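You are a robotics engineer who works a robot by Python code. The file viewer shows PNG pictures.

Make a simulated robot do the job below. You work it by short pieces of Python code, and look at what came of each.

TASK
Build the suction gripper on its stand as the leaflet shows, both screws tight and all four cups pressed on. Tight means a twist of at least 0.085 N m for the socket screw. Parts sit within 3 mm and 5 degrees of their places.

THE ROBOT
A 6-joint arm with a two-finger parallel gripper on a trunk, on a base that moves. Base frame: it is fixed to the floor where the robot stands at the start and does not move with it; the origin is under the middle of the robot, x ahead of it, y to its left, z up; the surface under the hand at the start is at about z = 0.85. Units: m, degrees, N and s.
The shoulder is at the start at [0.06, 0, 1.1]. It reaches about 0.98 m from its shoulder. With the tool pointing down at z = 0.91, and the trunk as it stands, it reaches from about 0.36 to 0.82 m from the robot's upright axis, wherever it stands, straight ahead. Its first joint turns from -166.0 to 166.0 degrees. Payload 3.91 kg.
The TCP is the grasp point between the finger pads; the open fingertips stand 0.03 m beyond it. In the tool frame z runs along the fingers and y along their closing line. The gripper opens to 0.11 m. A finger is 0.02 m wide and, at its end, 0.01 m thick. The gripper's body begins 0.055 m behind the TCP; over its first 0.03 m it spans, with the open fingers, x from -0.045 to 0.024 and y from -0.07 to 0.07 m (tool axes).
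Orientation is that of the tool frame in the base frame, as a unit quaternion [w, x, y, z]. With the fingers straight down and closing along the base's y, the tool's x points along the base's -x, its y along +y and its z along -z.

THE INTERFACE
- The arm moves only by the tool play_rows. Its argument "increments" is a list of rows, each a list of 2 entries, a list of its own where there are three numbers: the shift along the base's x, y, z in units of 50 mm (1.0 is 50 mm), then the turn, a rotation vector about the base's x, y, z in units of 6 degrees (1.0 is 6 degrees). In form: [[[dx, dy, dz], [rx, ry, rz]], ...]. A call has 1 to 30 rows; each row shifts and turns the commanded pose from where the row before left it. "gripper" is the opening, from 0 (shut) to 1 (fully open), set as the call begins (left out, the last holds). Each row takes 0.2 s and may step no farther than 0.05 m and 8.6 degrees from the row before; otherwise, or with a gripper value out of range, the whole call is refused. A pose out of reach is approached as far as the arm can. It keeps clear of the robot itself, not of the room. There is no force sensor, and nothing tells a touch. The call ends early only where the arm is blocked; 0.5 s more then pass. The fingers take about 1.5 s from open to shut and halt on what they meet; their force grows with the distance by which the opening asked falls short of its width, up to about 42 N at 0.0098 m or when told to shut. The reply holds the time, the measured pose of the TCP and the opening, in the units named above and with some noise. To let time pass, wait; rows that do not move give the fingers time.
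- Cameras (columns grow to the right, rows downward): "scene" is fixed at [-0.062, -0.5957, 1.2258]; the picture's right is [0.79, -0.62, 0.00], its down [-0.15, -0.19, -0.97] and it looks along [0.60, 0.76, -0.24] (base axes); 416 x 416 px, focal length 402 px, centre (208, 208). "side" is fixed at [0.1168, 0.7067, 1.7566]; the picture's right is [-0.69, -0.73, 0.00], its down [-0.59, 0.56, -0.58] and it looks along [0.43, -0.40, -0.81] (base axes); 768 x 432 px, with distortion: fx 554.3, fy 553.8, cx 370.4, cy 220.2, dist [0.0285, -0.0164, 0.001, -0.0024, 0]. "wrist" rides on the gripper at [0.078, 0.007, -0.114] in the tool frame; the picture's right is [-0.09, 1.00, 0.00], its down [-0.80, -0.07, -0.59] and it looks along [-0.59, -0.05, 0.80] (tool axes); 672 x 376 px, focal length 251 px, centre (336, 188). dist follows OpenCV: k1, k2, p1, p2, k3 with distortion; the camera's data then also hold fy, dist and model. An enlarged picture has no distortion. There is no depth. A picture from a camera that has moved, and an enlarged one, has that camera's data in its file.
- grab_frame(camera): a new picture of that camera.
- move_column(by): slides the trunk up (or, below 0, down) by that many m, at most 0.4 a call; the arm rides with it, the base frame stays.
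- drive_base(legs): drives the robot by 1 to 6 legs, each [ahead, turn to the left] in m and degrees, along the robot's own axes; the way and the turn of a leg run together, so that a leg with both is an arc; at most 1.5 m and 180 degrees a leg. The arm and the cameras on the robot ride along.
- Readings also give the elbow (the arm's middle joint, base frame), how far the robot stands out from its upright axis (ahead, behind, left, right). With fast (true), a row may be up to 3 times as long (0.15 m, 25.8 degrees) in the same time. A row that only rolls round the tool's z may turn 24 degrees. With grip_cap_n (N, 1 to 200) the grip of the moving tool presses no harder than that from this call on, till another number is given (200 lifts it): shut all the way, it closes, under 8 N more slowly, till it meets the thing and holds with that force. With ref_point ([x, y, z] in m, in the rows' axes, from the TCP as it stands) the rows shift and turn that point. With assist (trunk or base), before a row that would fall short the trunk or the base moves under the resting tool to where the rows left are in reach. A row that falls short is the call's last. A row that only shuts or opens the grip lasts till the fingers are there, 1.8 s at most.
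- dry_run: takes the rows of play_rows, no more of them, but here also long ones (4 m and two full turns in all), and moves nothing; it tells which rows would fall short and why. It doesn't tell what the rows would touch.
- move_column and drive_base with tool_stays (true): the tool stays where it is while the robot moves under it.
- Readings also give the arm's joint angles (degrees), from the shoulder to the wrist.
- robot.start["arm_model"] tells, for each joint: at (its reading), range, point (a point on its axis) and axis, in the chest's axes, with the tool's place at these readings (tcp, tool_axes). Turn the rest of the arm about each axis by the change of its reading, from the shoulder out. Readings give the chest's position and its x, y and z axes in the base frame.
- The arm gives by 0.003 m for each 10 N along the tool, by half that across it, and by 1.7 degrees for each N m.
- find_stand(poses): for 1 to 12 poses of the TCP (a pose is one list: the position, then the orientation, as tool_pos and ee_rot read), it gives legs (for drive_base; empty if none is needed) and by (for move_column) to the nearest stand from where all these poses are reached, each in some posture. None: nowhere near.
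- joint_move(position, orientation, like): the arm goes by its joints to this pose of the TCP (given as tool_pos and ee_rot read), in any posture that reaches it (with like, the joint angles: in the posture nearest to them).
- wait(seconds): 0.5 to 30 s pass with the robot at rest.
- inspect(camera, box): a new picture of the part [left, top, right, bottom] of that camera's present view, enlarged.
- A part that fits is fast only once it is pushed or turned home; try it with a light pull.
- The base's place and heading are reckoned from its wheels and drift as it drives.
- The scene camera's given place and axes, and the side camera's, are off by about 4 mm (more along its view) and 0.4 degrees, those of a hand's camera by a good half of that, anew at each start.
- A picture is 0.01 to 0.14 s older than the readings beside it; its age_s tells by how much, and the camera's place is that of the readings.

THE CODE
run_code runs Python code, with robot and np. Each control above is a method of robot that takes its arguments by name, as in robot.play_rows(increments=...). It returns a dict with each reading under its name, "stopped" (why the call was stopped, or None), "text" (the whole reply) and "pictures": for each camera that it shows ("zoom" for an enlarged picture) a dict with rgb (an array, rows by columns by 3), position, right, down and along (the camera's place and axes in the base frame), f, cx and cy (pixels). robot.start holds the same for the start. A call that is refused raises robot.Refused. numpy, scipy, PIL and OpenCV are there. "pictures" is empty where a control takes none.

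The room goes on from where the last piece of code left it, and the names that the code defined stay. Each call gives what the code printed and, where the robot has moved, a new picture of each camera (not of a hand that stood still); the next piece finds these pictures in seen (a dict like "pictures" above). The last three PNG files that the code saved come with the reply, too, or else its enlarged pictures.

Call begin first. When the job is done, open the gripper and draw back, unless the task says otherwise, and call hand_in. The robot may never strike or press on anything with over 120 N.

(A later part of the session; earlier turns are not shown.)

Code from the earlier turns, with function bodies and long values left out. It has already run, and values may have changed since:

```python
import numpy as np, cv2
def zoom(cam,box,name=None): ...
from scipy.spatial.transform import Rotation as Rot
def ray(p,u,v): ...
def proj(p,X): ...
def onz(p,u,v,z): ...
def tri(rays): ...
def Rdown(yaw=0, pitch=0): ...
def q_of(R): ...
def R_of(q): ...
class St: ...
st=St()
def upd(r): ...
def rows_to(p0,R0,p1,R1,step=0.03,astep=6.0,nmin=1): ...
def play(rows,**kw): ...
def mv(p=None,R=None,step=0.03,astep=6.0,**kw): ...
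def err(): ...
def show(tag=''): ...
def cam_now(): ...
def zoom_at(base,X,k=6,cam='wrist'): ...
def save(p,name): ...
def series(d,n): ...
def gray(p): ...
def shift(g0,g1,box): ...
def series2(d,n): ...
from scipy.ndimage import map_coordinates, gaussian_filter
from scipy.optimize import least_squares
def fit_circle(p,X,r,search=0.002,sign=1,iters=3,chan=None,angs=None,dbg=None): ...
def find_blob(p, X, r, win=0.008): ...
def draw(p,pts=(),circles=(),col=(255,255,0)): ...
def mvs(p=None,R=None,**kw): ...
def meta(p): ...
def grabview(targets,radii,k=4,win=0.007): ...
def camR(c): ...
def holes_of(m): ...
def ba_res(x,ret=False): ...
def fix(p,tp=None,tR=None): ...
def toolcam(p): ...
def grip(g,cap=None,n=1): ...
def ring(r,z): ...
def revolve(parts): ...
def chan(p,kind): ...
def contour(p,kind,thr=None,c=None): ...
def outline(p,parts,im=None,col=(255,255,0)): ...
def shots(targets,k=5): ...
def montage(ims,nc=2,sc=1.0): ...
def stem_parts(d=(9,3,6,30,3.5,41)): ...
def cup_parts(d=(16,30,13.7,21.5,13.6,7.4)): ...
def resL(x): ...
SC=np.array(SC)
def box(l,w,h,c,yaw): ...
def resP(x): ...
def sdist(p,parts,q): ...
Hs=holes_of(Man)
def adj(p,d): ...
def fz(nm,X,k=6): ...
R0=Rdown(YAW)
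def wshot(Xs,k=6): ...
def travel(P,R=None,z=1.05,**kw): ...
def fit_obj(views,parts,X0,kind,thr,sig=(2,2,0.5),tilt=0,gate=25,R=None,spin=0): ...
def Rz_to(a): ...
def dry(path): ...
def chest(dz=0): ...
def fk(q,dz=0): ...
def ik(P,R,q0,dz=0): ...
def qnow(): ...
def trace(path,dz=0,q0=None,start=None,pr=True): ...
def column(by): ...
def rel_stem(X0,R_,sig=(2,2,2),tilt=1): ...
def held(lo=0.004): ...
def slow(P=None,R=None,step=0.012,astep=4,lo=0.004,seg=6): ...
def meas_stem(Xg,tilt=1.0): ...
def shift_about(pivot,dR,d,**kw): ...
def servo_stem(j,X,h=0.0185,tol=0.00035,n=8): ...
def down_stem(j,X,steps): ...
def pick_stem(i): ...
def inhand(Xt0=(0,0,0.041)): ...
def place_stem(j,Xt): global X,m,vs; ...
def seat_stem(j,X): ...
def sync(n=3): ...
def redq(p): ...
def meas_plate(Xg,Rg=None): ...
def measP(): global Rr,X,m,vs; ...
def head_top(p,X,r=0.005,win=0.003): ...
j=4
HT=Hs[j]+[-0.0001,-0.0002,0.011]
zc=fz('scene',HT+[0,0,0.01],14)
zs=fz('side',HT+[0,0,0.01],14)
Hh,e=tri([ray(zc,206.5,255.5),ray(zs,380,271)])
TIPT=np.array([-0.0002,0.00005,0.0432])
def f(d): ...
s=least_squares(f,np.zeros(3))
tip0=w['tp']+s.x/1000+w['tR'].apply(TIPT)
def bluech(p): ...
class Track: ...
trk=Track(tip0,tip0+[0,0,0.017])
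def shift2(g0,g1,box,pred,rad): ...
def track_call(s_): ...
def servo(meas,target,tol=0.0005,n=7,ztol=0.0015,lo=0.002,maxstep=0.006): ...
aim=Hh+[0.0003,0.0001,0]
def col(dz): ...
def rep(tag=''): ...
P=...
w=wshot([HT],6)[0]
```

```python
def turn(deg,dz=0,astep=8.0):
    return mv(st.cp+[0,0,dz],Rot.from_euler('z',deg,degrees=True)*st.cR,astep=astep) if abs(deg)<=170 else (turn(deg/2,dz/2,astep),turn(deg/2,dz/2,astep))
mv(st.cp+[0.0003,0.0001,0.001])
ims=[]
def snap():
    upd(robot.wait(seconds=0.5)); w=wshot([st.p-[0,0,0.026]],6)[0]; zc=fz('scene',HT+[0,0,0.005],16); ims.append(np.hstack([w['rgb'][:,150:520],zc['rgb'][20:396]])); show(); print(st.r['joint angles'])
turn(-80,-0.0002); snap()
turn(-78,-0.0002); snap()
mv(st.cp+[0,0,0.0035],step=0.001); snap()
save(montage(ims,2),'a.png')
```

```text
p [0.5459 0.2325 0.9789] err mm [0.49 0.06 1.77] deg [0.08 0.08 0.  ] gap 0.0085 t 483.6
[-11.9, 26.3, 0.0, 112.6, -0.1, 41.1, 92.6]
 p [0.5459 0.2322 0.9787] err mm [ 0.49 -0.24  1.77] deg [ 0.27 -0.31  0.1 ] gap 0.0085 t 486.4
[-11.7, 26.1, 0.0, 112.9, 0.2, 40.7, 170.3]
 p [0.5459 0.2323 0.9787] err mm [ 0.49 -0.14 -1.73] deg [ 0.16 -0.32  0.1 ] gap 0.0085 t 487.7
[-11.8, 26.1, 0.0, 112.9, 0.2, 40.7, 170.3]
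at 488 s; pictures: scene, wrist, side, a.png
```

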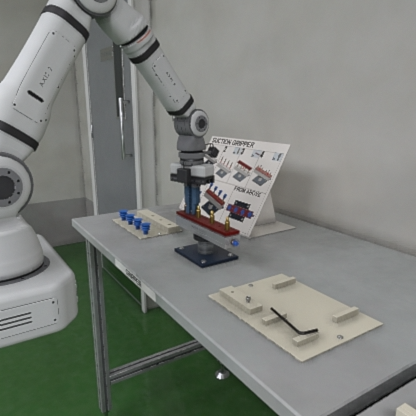

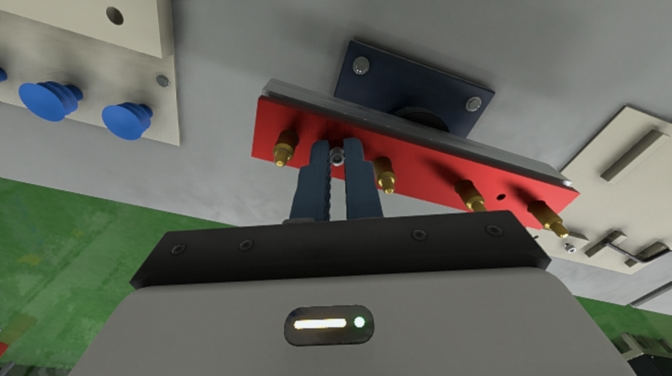

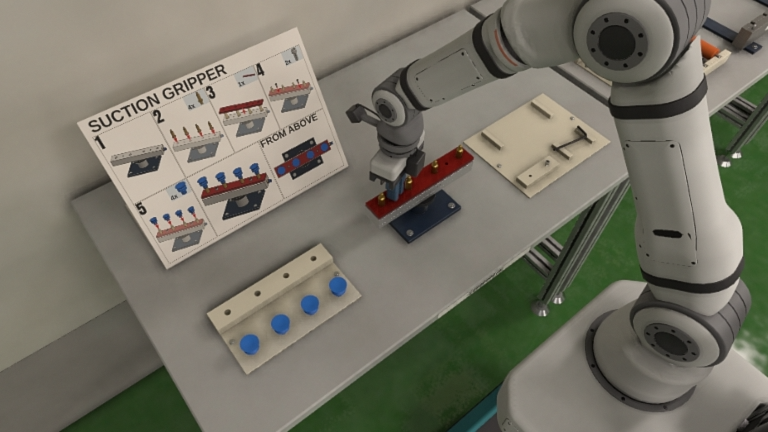

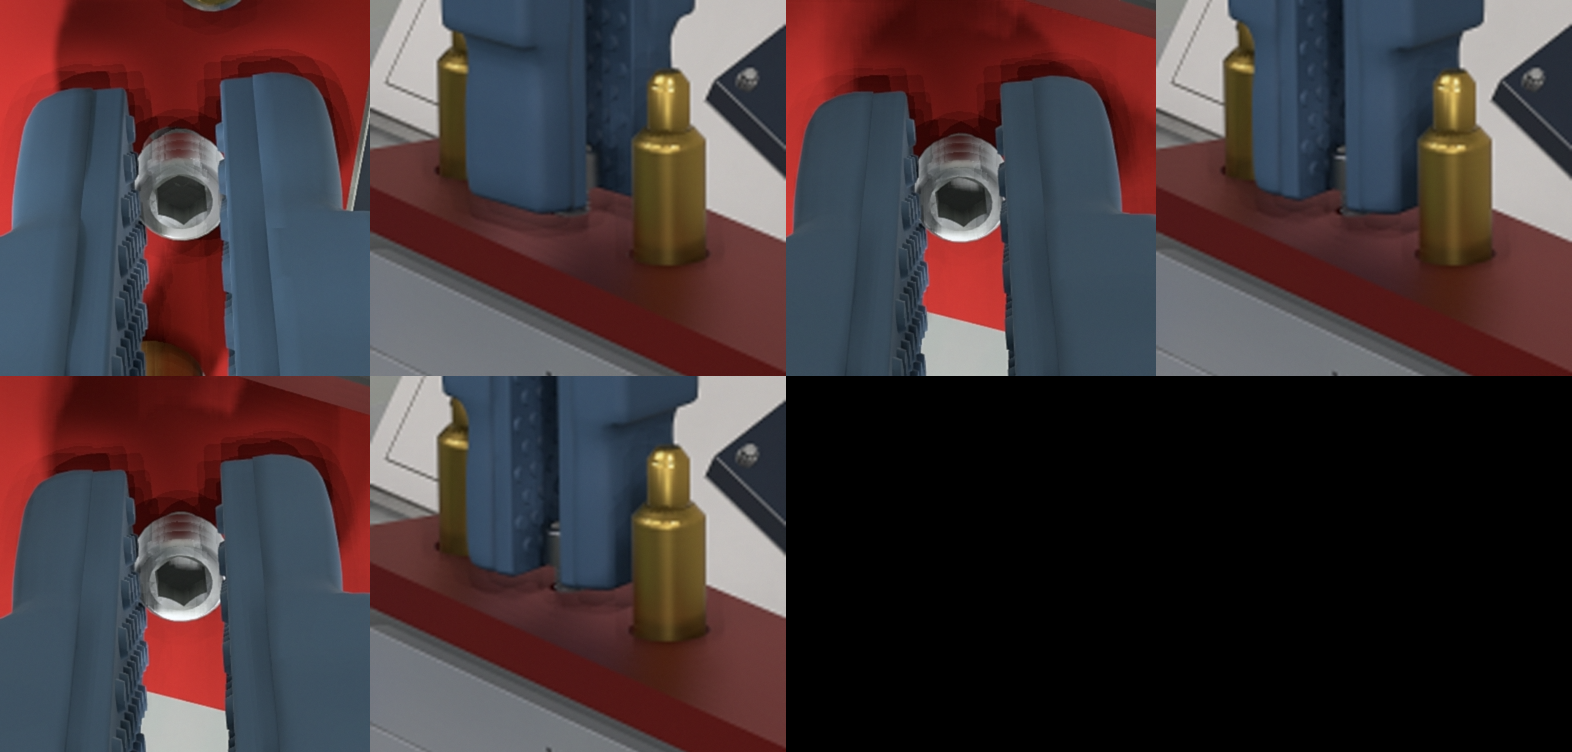

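```python
mv(st.cp+[0,0,-0.0017]); grip(0.016,n=2); upd(robot.wait(seconds=0.5)); show()
mv(st.cp+[0,0,0.035],step=0.008)
def yaw_now(): 
    xa=st.cR.apply([-1,0,0]); return np.degrees(np.arctan2(xa[1],xa[0]))
def roll(deg,step=16):
    """pure roll about the tool's z; deg>0 is anticlockwise seen from above"""
    ax=-st.cR.apply([0,0,1]); n=int(np.ceil(abs(deg)/step))
    play([[[0,0,0],list(map(float,ax*deg/n/6))]]*n); st.cR=Rot.from_rotvec(ax*np.radians(deg))*st.cR
    if st.stopped: raise RuntimeError('stopped')
roll(158); sync(3)
def headview(j):
    return [fz('scene',Hs[j]+[0,0,0.016],24),fz('side',Hs[j]+[0,0,0.016],24)]
def headmarks(p,j,h):
    c=Hs[j]+[0,0,0.011]; return draw(p,circles=[(c+[0,0,h],0.005),(c+[0,0,h-0.0073],0.005)])
hv=headview(4); w=wshot([HT],6)[0]
save(montage([hv[0]['rgb'],headmarks(hv[0],4,0.0098),w['rgb'],headmarks(w,4,0.0098)]),'a.png')
```

```text
p [0.5461 0.2323 0.9794] err mm [ 0.69 -0.14  0.67] deg [ 0.15 -0.21  0.1 ] gap 0.0163 t 489.5
sync [-0.4  0.7  1. ] [ 0.27 -0.03  0.09]
at 495 s; pictures: scene, wrist, side, a.png
```

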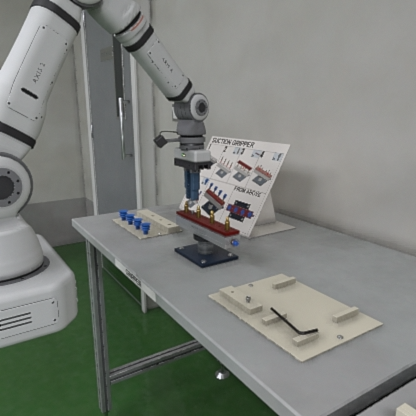

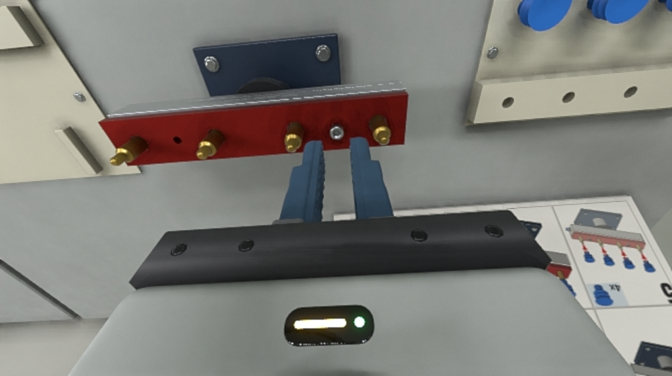

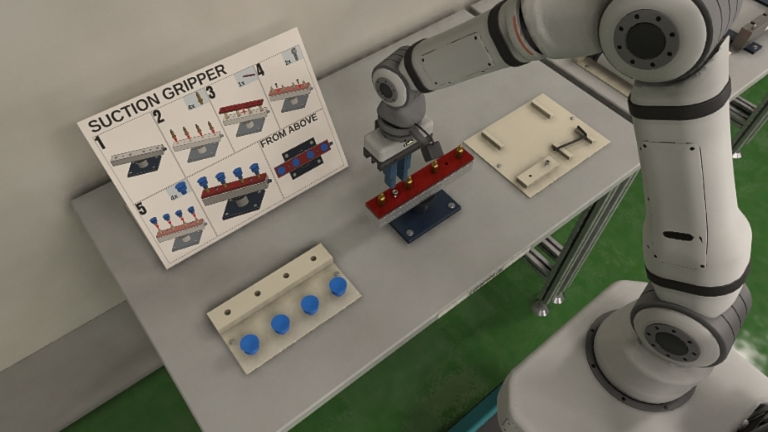

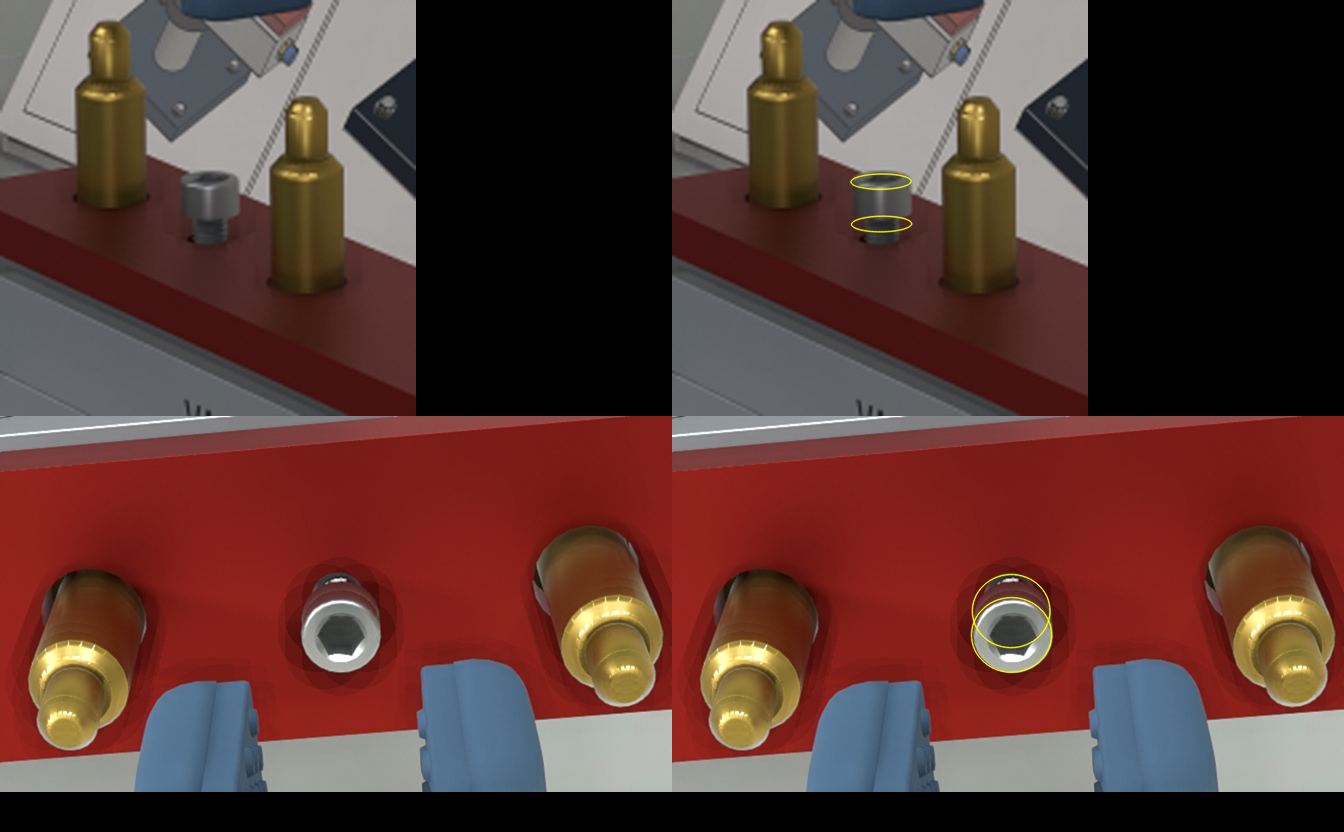

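```python
ZP=Hs[0][2]+0.011
def j6(): return st.r['joint angles'][6]
def headshot():
    b=toolcam(cam_now()) if not hasattr(st,'tb') else st.tb
    st.tb=b
    p=zoom_at(b,[0,0,0.026],6); return p['rgb'][60:300,216:456].copy()
def stroke(j,ztip,cap=20,parts=4,pitch=0.001,start=-160,end=165):
    """ztip: fingertips above the plate at the start; fingers must be open"""
    roll(j6()-start)
    mv([Hs[j][0],Hs[j][1],ZP+ztip+0.03],Rdown(yaw_now()),step=0.006); upd(robot.wait(seconds=0.5))
    ims=[headshot()]; show('open')
    grip(0,cap=cap,n=2); upd(robot.wait(seconds=0.6)); held(); ims.append(headshot())
    tot=end-j6(); 
    for k in range(parts):
        turn(-tot/parts,-pitch*tot/parts/360); upd(robot.wait(seconds=0.5)); ims.append(headshot()); show(str(j6()))
    grip(0.016,n=2); upd(robot.wait(seconds=0.5)); ims.append(headshot())
    return ims
ims=stroke(4,0.004)
mv(st.cp+[0,0,0.033],step=0.008)
hv=headview(4); ims.append(headmarks(hv[0],4,0.0093)['rgb'] if False else headmarks(hv[0],4,0.0093)[90:330,90:330])
save(montage(ims,4,1.4),'a.png')
```

```text
open p [0.5462 0.2316 0.9796] err mm [ 0.24 -1.57 -0.7 ] deg [ 0.19 -0.37 -0.19] gap 0.0163 t 499.9
-78.5 p [0.5467 0.232  0.979 ] err mm [ 0.74 -1.17 -1.07] deg [-0.09 -0.24 -0.08] gap 0.009 t 505.1
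3.1 p [0.5464 0.2342 0.9791] err mm [ 0.44  1.03 -0.75] deg [-0.36  0.33  0.13] gap 0.009 t 508.2
83.3 p [0.5464 0.2339 0.979 ] err mm [ 0.44  0.73 -0.62] deg [ 0.38  0.29 -0.07] gap 0.0089 t 511.3
164.9 p [0.5461 0.234  0.979 ] err mm [ 0.14  0.83 -0.4 ] deg [ 0.27 -0.18  0.06] gap 0.0089 t 514.4
at 518 s; pictures: scene, wrist, side, a.png
```

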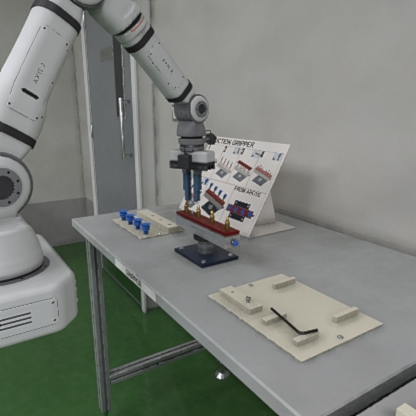

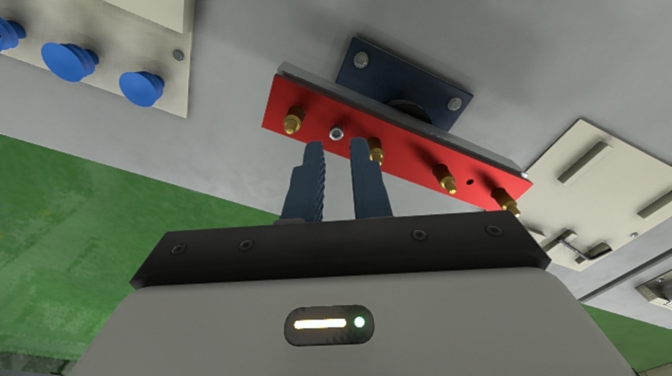

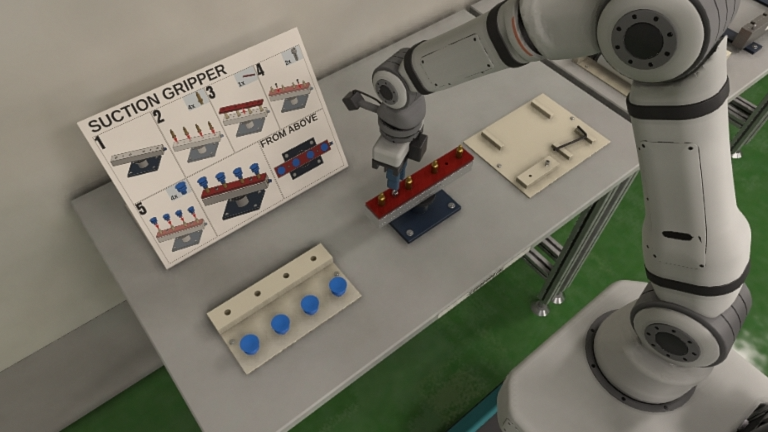

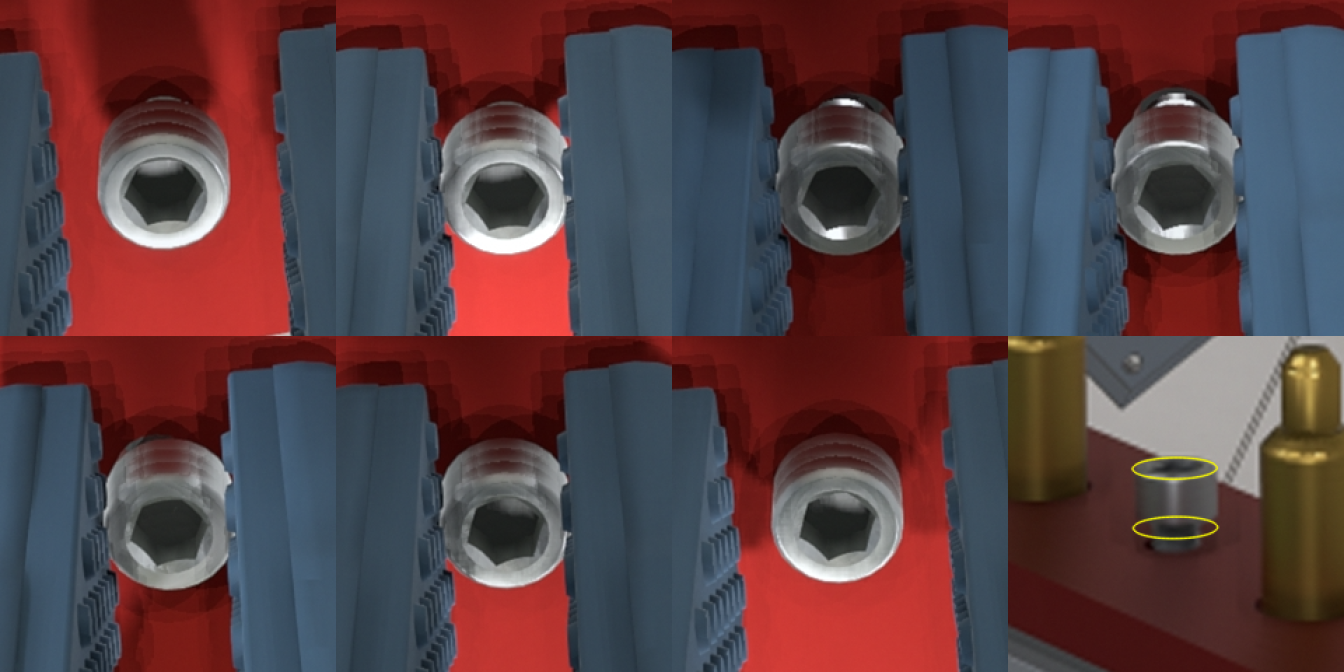

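```python
allims=[]
for zt,h in ((0.0036,0.0084),(0.003,0.0075)):
    ims=stroke(4,zt,parts=3)
    mv(st.cp+[0,0,0.033],step=0.008)
    hv=headview(4); ims.append(headmarks(hv[0],4,h)[90:330,90:330]); allims+=ims[1:5]+ims[-1:]
save(montage(allims,5,1.25),'a.png')
```

```text
open p [0.5479 0.2332 0.9799] err mm [ 1.94  0.03 -0.  ] deg [ 0.11 -0.01 -0.07] gap 0.0159 t 524.3
-51.2 p [0.5454 0.2329 0.9799] err mm [-0.56 -0.27  0.3 ] deg [-0.2  -0.11 -0.04] gap 0.009 t 530.2
57.0 p [0.5456 0.2334 0.9797] err mm [-0.36  0.23  0.4 ] deg [-0.06  0.41  0.08] gap 0.0085 t 533.8
165.1 p [0.5458 0.2333 0.9797] err mm [-0.16  0.13  0.7 ] deg [0.   0.   0.26] gap 0.0085 t 537.5
open p [0.5466 0.2323 0.9806] err mm [ 0.64 -0.87  1.3 ] deg [ 0.2  -0.26  0.03] gap 0.0157 t 547.6
-51.2 p [0.5455 0.2322 0.9827] err mm [-0.46 -0.97  3.7 ] deg [-0.16  0.04 -0.1 ] gap 0.0078 t 553.0
56.6 p [0.5462 0.233  0.9818] err mm [ 0.24 -0.17  3.1 ] deg [ 0.2   0.41 -0.02] gap 0.0078 t 556.6
164.6 p [0.5471 0.2315 0.9791] err mm [ 1.14 -1.67  0.7 ] deg [ 0.34  0.06 -0.17] gap 0.0078 t 560.2
at 563 s; pictures: scene, wrist, side, a.png
```

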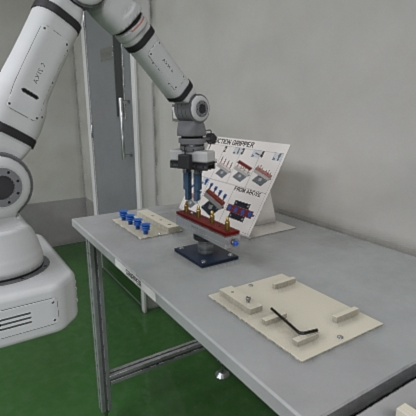

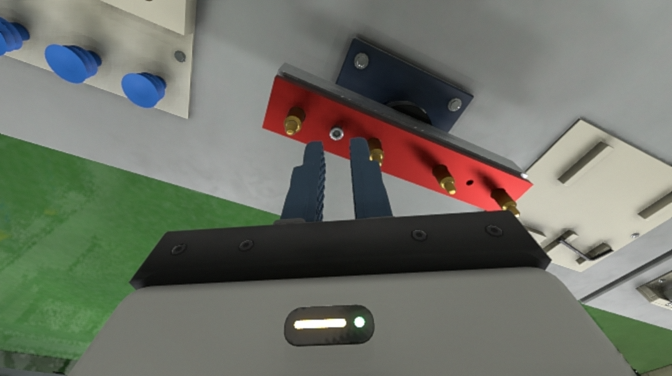

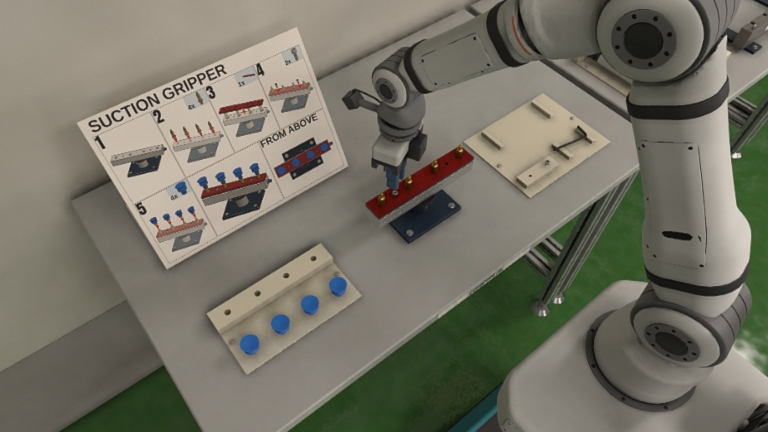

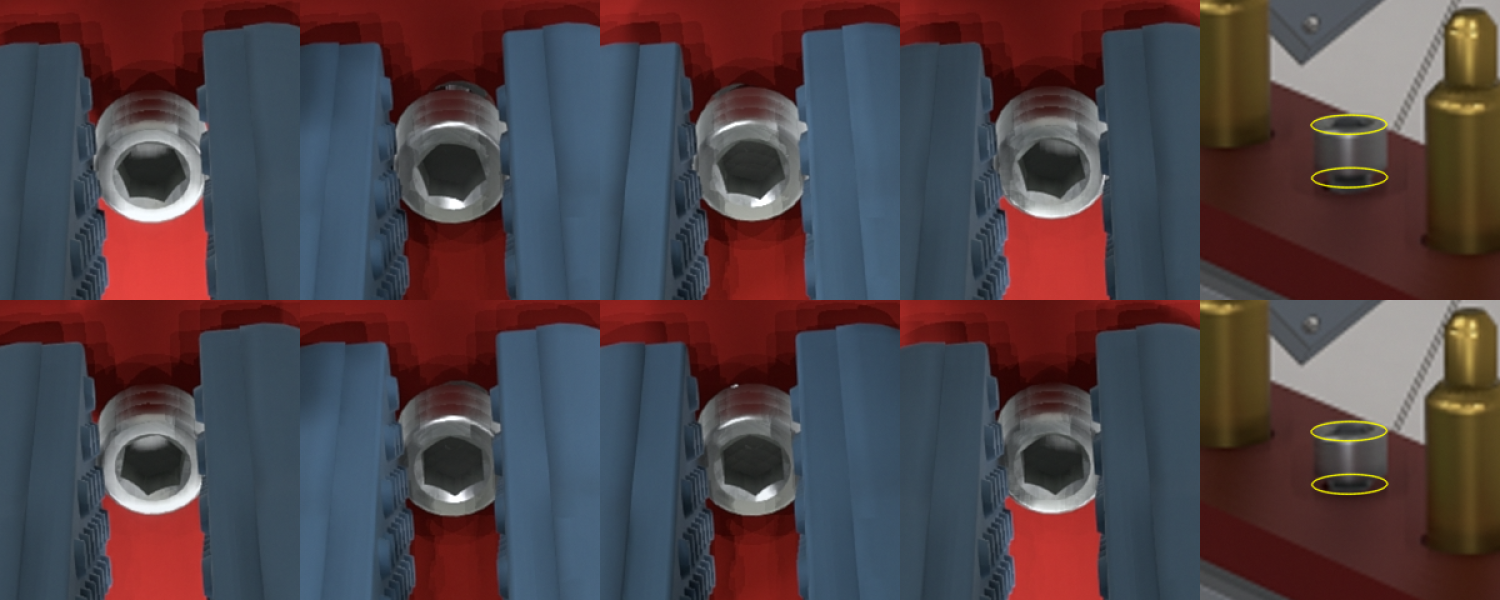

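```python
roll(j6()-12); mv(None,R0); 
k=1
travel(SC[k]+[0,0,0.045],R0,z=1.03,gripper=0.024/0.11); sync(3)
mv(SC[k]+[0.0003,0,0.023],R0,step=0.005); upd(robot.wait(seconds=0.5)); show()
w=wshot([SC[k]],6)[0]
Pc=w['tp']+w['tR'].apply([0,0,0]); Pc[2]=0.8755
save(montage([draw(w,circles=[(Pc,0.005)]),fz('scene',SC[k],12)['rgb']]),'a.png')
```

```text
sync [0.5 0.3 2.7] [-0.01  0.08  0.28]
 p [ 0.4252 -0.1051  0.8969] err mm [ 0.72 -0.3  -1.4 ] deg [ 0.13  0.22 -0.19] gap 0.0234 t 573.7
at 574 s; pictures: scene, wrist, side, a.png
```

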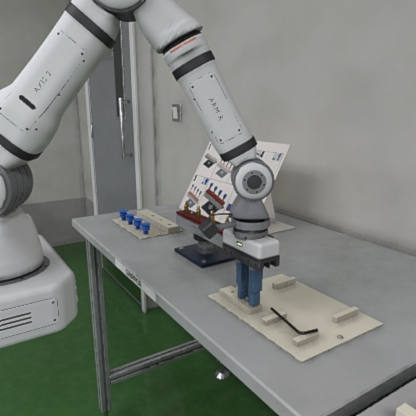

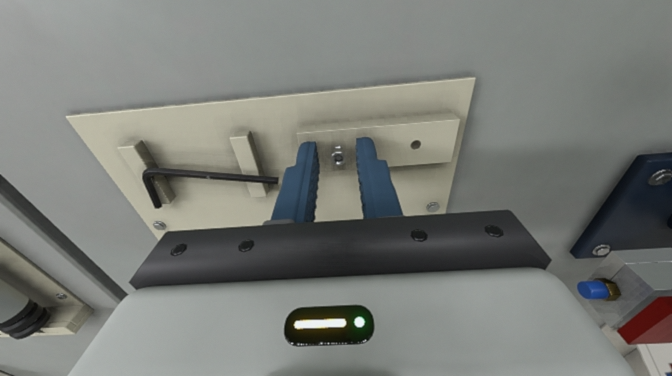

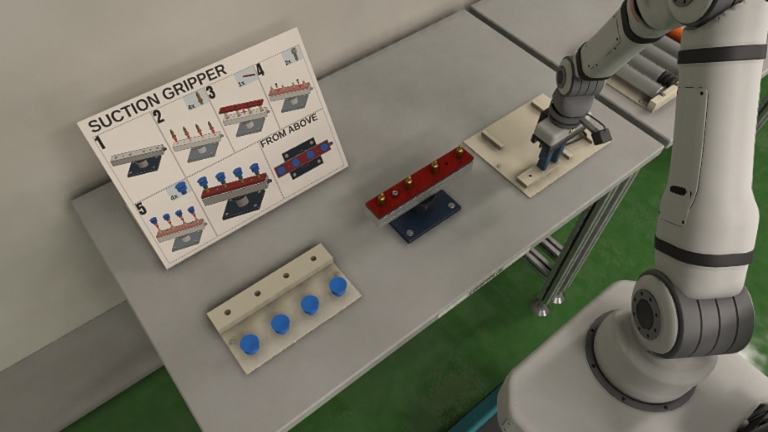

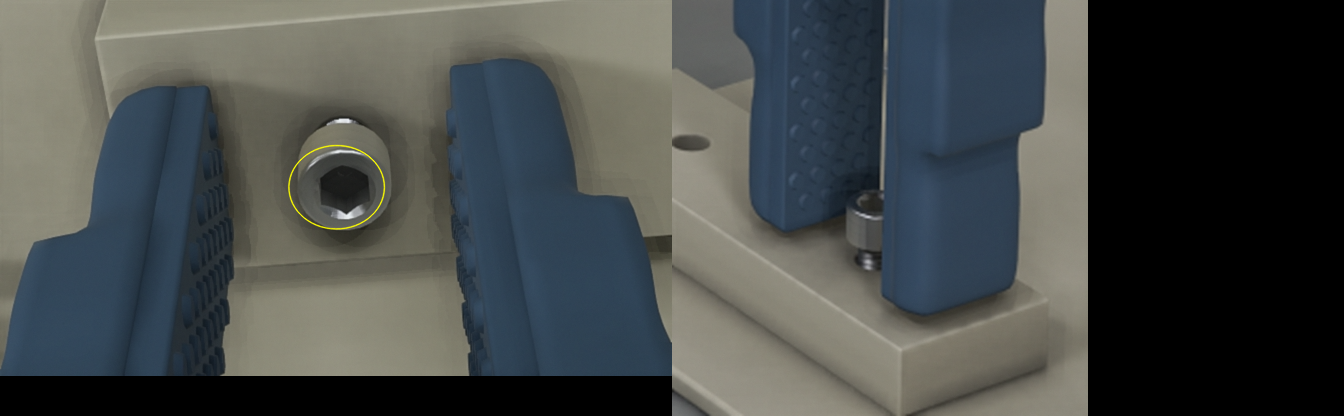

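```python
mv(st.cp+[0.0001,0.0008,0])
grip(0,cap=30,n=2); upd(robot.wait(seconds=0.7)); held(); show('closed')
mv(st.cp+[0,0,0.008],step=0.002); mv(st.cp+[0,0,0.022],step=0.004); held()
j=1; HT=Hs[j]+[0,-0.0002,0.011]
slow([st.cp[0],st.cp[1],1.035]); slow([HT[0],HT[1],1.035]); slow(HT+[0,0,0.0435+0.012]); upd(robot.wait(seconds=0.5)); show()
w=wshot([HT],6)[0]; zc=fz('scene',HT+[0,0,0.01],14); zs=fz('side',HT+[0,0,0.01],14)
save(montage([w['rgb'],zc['rgb'],zs['rgb']]),'a.png')
```

```text
closed p [ 0.4228 -0.1052  0.8984] err mm [-1.78 -1.2   0.1 ] deg [ 0.13  0.22 -0.19] gap 0.0087 t 576.0
 p [0.532  0.1045 1.0017] err mm [-0.32 -1.2  -0.1 ] deg [ 0.13  0.22 -0.19] gap 0.0087 t 588.2
at 588 s; pictures: scene, wrist, side, a.png
```

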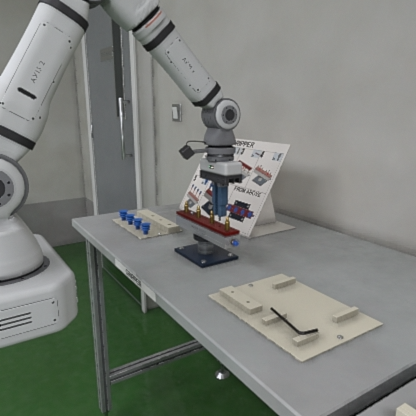

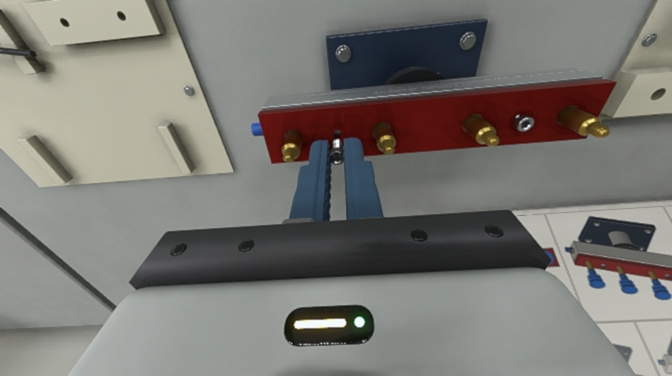

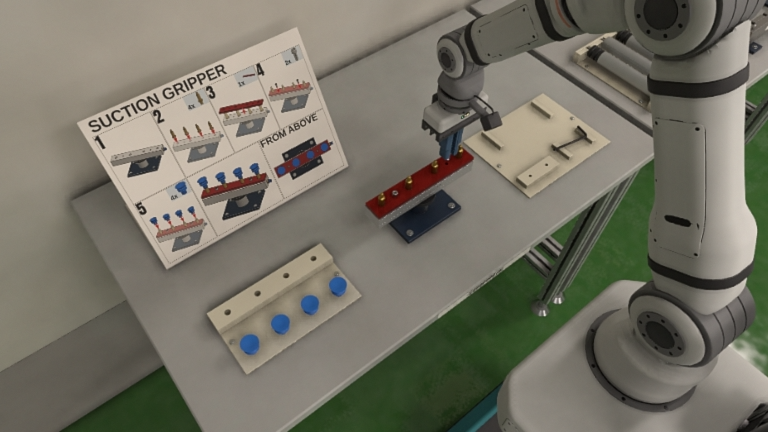

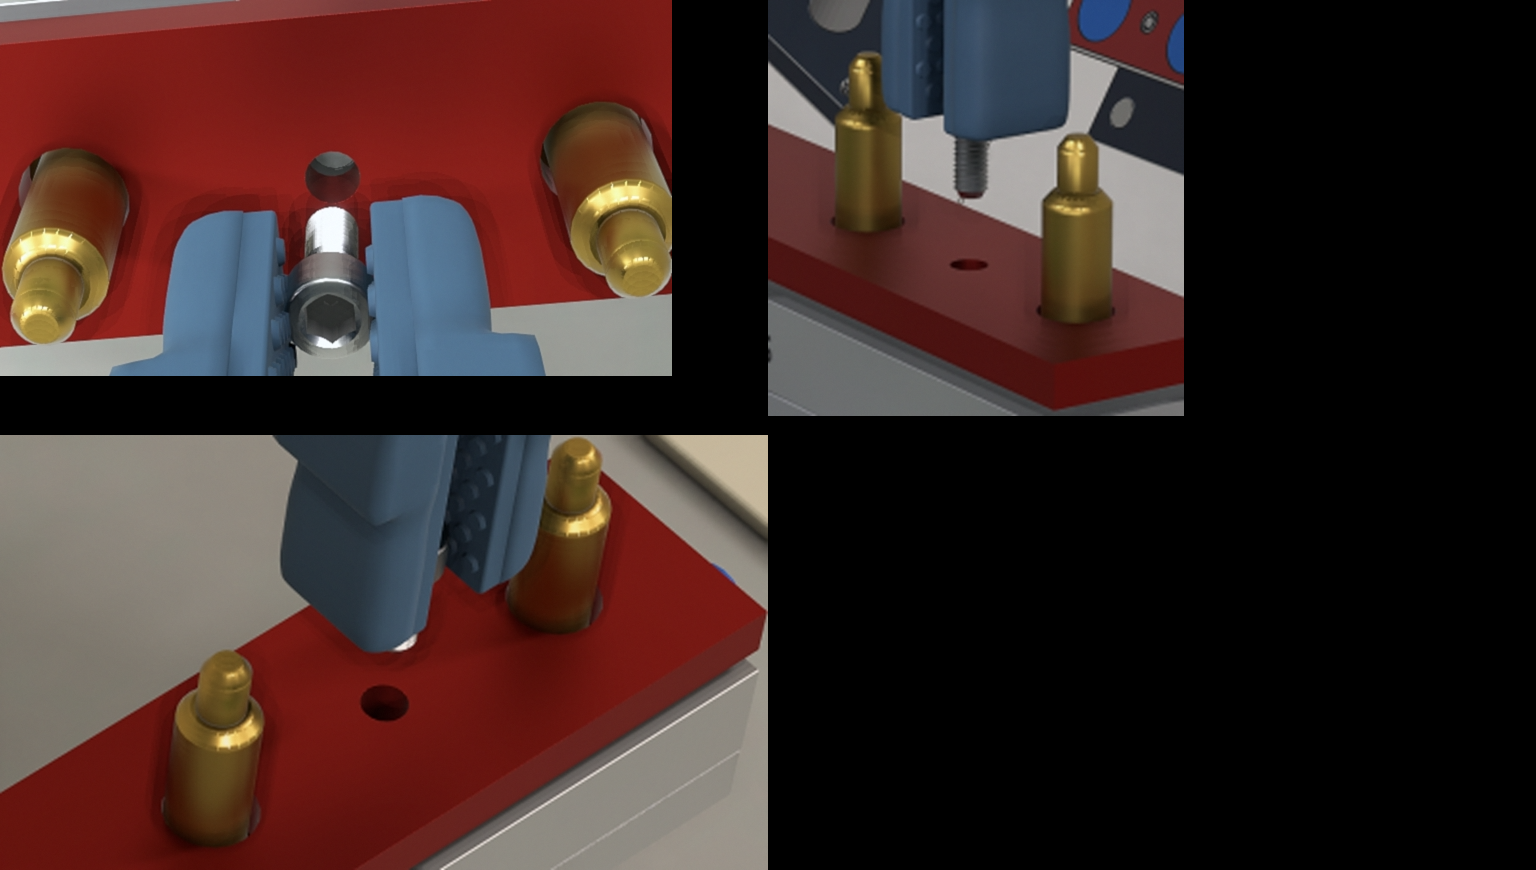

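```python
Hh,e=tri([ray(zc,200.5,264.5),ray(zs,384.5,268)]); print('hole',(Hh-Hs[j])*1000,e)
def f(x):
    d=x[:3]/1000; T=Hh+x[3:]/1000; ww=dict(w); ww['position']=w['position']+d
    return np.r_[proj(ww,Hh)-[332.5,176.5],proj(ww,T)-[331,229],(proj(zc,T)-[203,194])*1.5,x[:3]/1.0]
s=least_squares(f,np.r_[0,0,0,0,0,12.]); print(s.x,s.fun.round(1)); tip0=Hh+s.x[3:]/1000
TIPT=w['tR'].inv().apply(tip0-w['tp']-s.x[:3]/1000); print('tip in tool',TIPT*1000)
trk=Track(tip0,tip0+[0,0,0.017])
aim=(Hh+Hs[j]+[0,0,0.011])/2; aim[2]=Hh[2]
mv(st.cp+(aim+[0,0,0.003]-tip0),step=0.003)
P=servo(trk,aim+[0,0,0.002],tol=0.0004,n=10,ztol=0.001)
w=wshot([HT],6)[0]
save(montage([w['rgb'],fz('scene',HT+[0,0,0.005],16)['rgb']]),'a.png')
```

```text
hole [-0.8129 -0.0848 11.2276] [np.float64(0.07), np.float64(0.07)]
[ 0.556  -0.0324 -0.0242  0.383  -0.2363 12.7872] [-0.3  1.   0.3 -0.9  0.8 -0.4  0.6 -0.  -0. ]
tip in tool [ 0.6062  0.1898 42.4016]
  err mm [-0.16  0.3   1.43]
  err mm [-0.02  0.26  0.21]
at 591 s; pictures: scene, wrist, side, a.png
```

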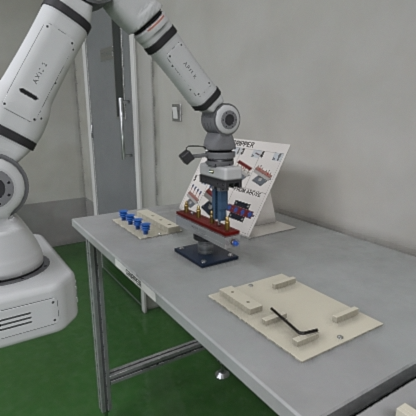

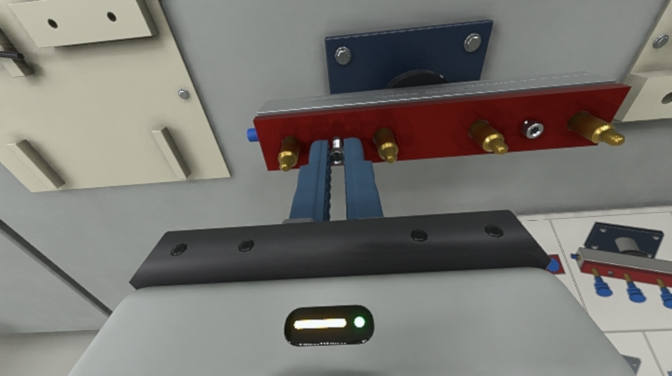

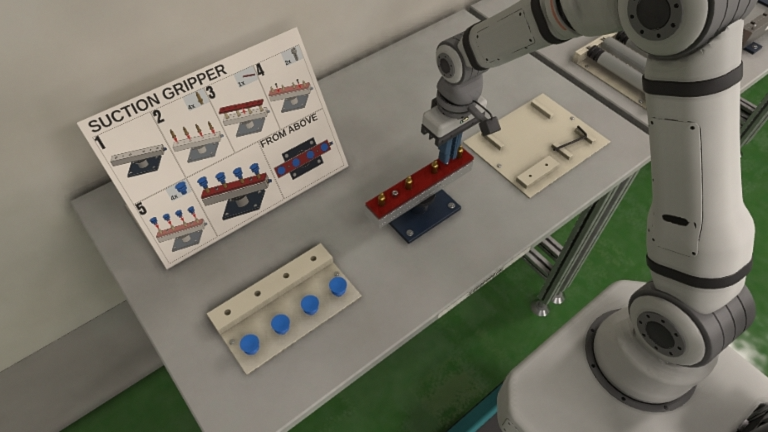

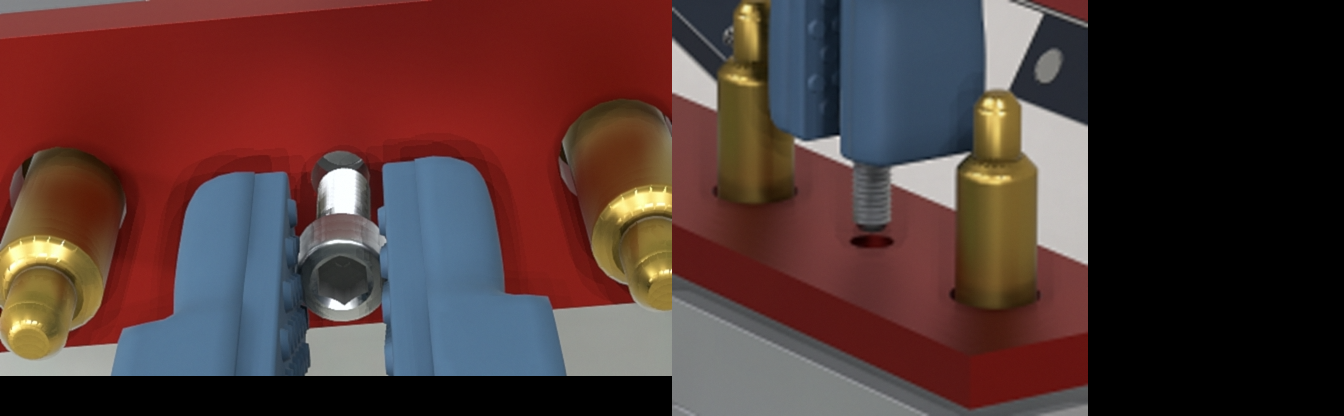

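```python
col(-0.004); P=rep()
if P[2]<Hh[2]-0.0012:
    for dz in (3,3,2,1.5,1.2):
        mv(st.cp+[0.00007,0,-dz/1000],step=0.001); upd(robot.wait(seconds=0.5)); P=rep(dz)
        if (P-st.cp-st.off)[2]>0.0011: break
w=wshot([HT],6)[0]
save(montage([w['rgb'],fz('scene',HT+[0,0,0.005],16)['rgb']]),'a.png')
```

```text
tip-tapped hole [-0.19  0.23  9.64] true-aim [0.23 0.14 0.31] gap 0.0087
   track [0.83, 0.98] [np.float64(0.19), np.float64(0.19)]
3 tip-tapped hole [ 0.66 -0.67  6.28] true-aim [ 1.01 -0.76 -0.06] gap 0.0087
   track [0.84, 0.97] [np.float64(0.23), np.float64(0.23)]
3 tip-tapped hole [-0.44 -0.31  2.63] true-aim [-0.16 -0.39 -0.7 ] gap 0.0087
   track [0.84, 0.97] [np.float64(0.22), np.float64(0.22)]
2 tip-tapped hole [-0.16  0.06  1.29] true-aim [ 0.05 -0.03 -0.05] gap 0.0087
   track [0.84, 0.97] [np.float64(0.19), np.float64(0.19)]
1.5 tip-tapped hole [-0.02  0.4   0.48] true-aim [0.12 0.31 0.64] gap 0.0087
   track [0.84, 0.97] [np.float64(0.2), np.float64(0.2)]
1.2 tip-tapped hole [-0.03  0.4   0.46] true-aim [0.04 0.31 1.82] gap 0.0087
at 598 s; pictures: scene, wrist, side, a.png
```

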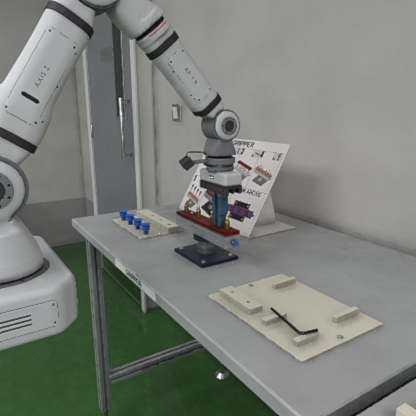

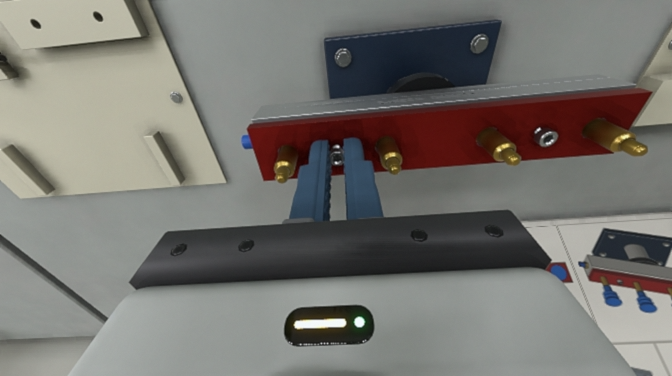

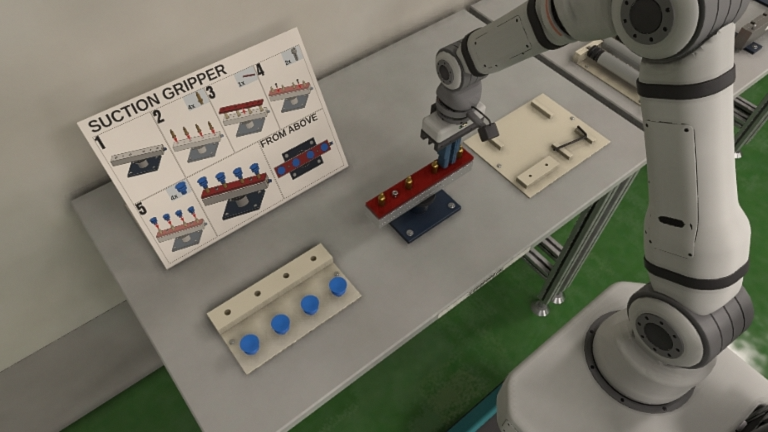

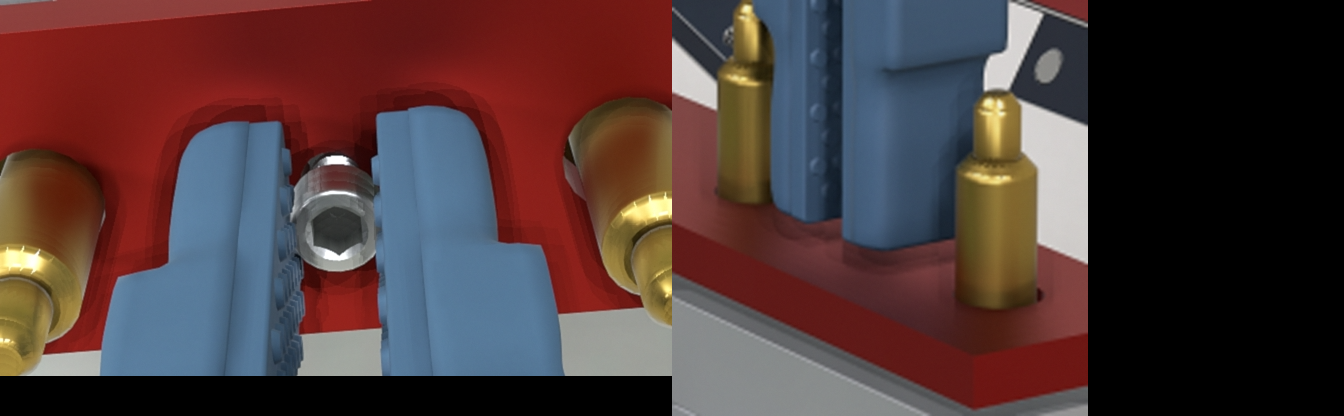

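```python
ims=[]
piv=st.cp+st.cR.apply([0.0005,0.0001,0])
tot=166-j6()
for k_ in range(3):
    shift_about(piv,Rot.from_euler('z',-tot/3,degrees=True),np.array([0,0,-0.0001]),astep=8)
snap(); z1=st.p[2]
mv(st.cp+[0,0,0.004],step=0.001); snap(); print('rise',(st.p[2]-z1)*1000)
mv(st.cp+[0,0,-0.002])
save(montage(ims,2),'a.png')
```

```text
p [0.5314 0.105  0.9771] err mm [-0.46 -0.89  1.52] deg [-0.11 -0.12 -0.37] gap 0.0087 t 604.7
[3.5, 24.6, 0.0, 114.9, 0.0, 40.3, 166.2]
 p [0.5315 0.105  0.9771] err mm [-0.36 -0.89 -2.48] deg [-0.22 -0.12 -0.26] gap 0.0087 t 606.1
[3.5, 24.5, 0.0, 114.9, -0.1, 40.4, 166.3]
rise 0.0
at 607 s; pictures: scene, wrist, side, a.png
```

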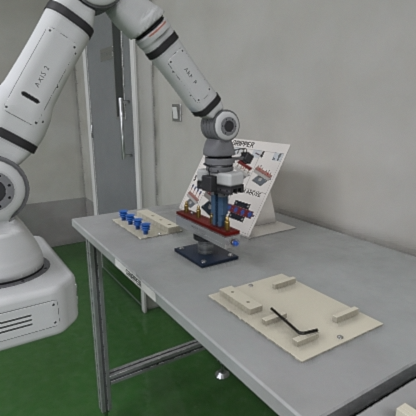

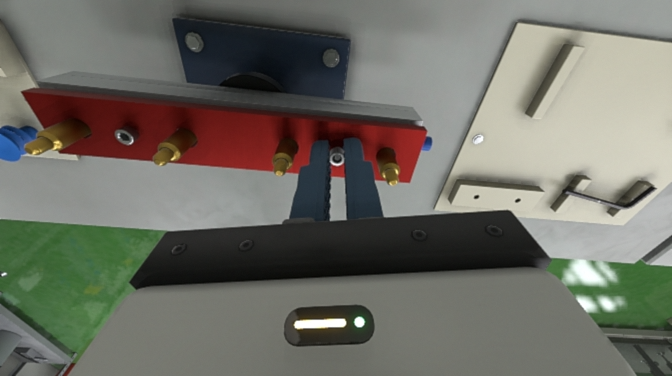

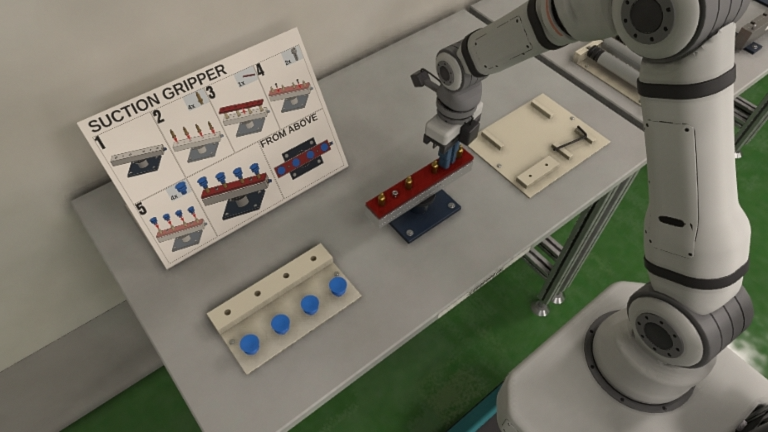

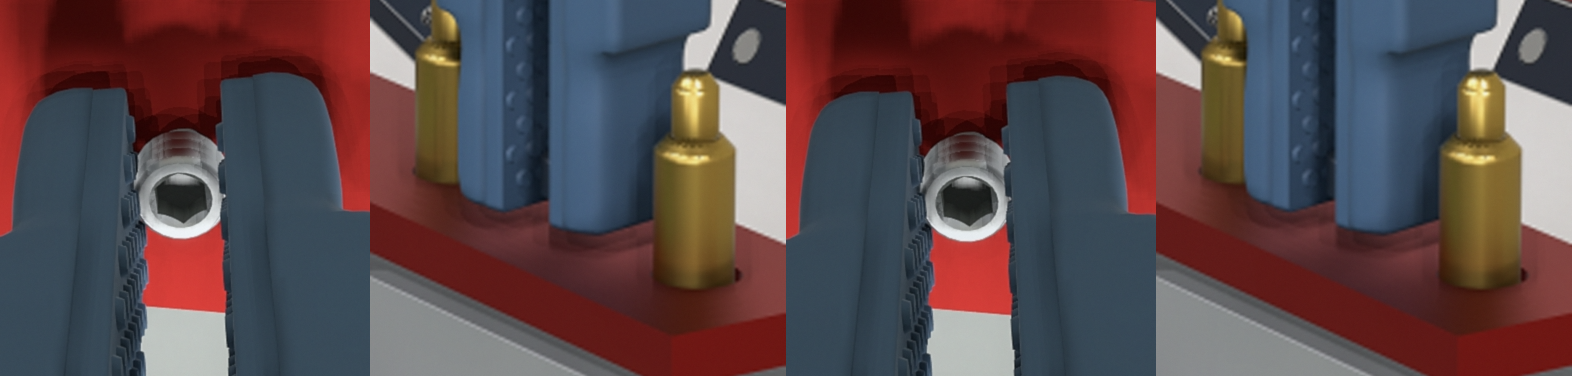

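```python
grip(0.016,n=2); upd(robot.wait(seconds=0.5))
mv(st.cp+[0,0,0.033],step=0.008)
allims=[]
for zt,h in ((0.0038,0.0093),(0.003,0.0084),(0.0025,0.0075)):
    sync(2)
    ims=stroke(1,zt,parts=3)
    mv(st.cp+[0,0,0.033],step=0.008)
    hv=headview(1); ims.append(headmarks(hv[0],1,h)[90:330,90:330]); allims+=ims[1:5]+ims[-1:]
save(montage(allims,5,1.25),'a.png')
```

```text
sync [0.5 0.6 0.6] [-0.12 -0.12 -0.19]
open p [0.5334 0.1048 0.9803] err mm [ 1.08 -1.1   0.2 ] deg [ 0.28 -0.31 -0.26] gap 0.0162 t 616.8
-51.4 p [0.5323 0.1046 0.9799] err mm [-0.02 -1.3   0.1 ] deg [ 0.06 -0.47 -0.33] gap 0.0092 t 622.9
57.0 p [0.5327 0.1059 0.9793] err mm [ 0.38 -0.   -0.2 ] deg [0.09 0.35 0.12] gap 0.0092 t 626.5
165.0 p [0.533  0.1055 0.9792] err mm [ 0.68 -0.4   0.01] deg [0.34 0.13 0.32] gap 0.0091 t 630.5
sync [-0.5  0.4  1.4] [ 0.25  0.13 -0.2 ]
open p [0.5332 0.1055 0.9779] err mm [ 0.88 -0.4  -1.4 ] deg [0.25 0.05 0.33] gap 0.0157 t 641.9
-51.4 p [0.5323 0.1047 0.9784] err mm [-0.02 -1.2  -0.6 ] deg [-0.11 -0.04  0.39] gap 0.009 t 647.8
56.8 p [0.5328 0.1057 0.9779] err mm [ 0.48 -0.2  -0.8 ] deg [ 0.51  0.35 -0.06] gap 0.0089 t 651.7
165.3 p [0.5336 0.106  0.9783] err mm [ 1.28  0.1  -0.1 ] deg [ 0.13 -0.34  0.09] gap 0.0089 t 655.3
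sync [0.2 0.1 0.5] [ 0.13 -0.28  0.09]
open p [0.5321 0.1058 0.9797] err mm [-0.22 -0.1   0.9 ] deg [0.25 0.05 0.12] gap 0.0159 t 666.2
-52.1 p [0.532  0.105  0.9794] err mm [-0.32 -0.9   0.9 ] deg [ 0.38 -0.34 -0.21] gap 0.0086 t 671.7
56.8 p [0.5324 0.1053 0.9767] err mm [ 0.08 -0.6  -1.5 ] deg [-0.13  0.22  0.32] gap 0.0086 t 675.7
164.2 p [0.5321 0.1053 0.9766] err mm [-0.22 -0.6  -1.3 ] deg [0.44 0.37 0.13] gap 0.0085 t 679.4
at 682 s; pictures: scene, wrist, side, a.png
```

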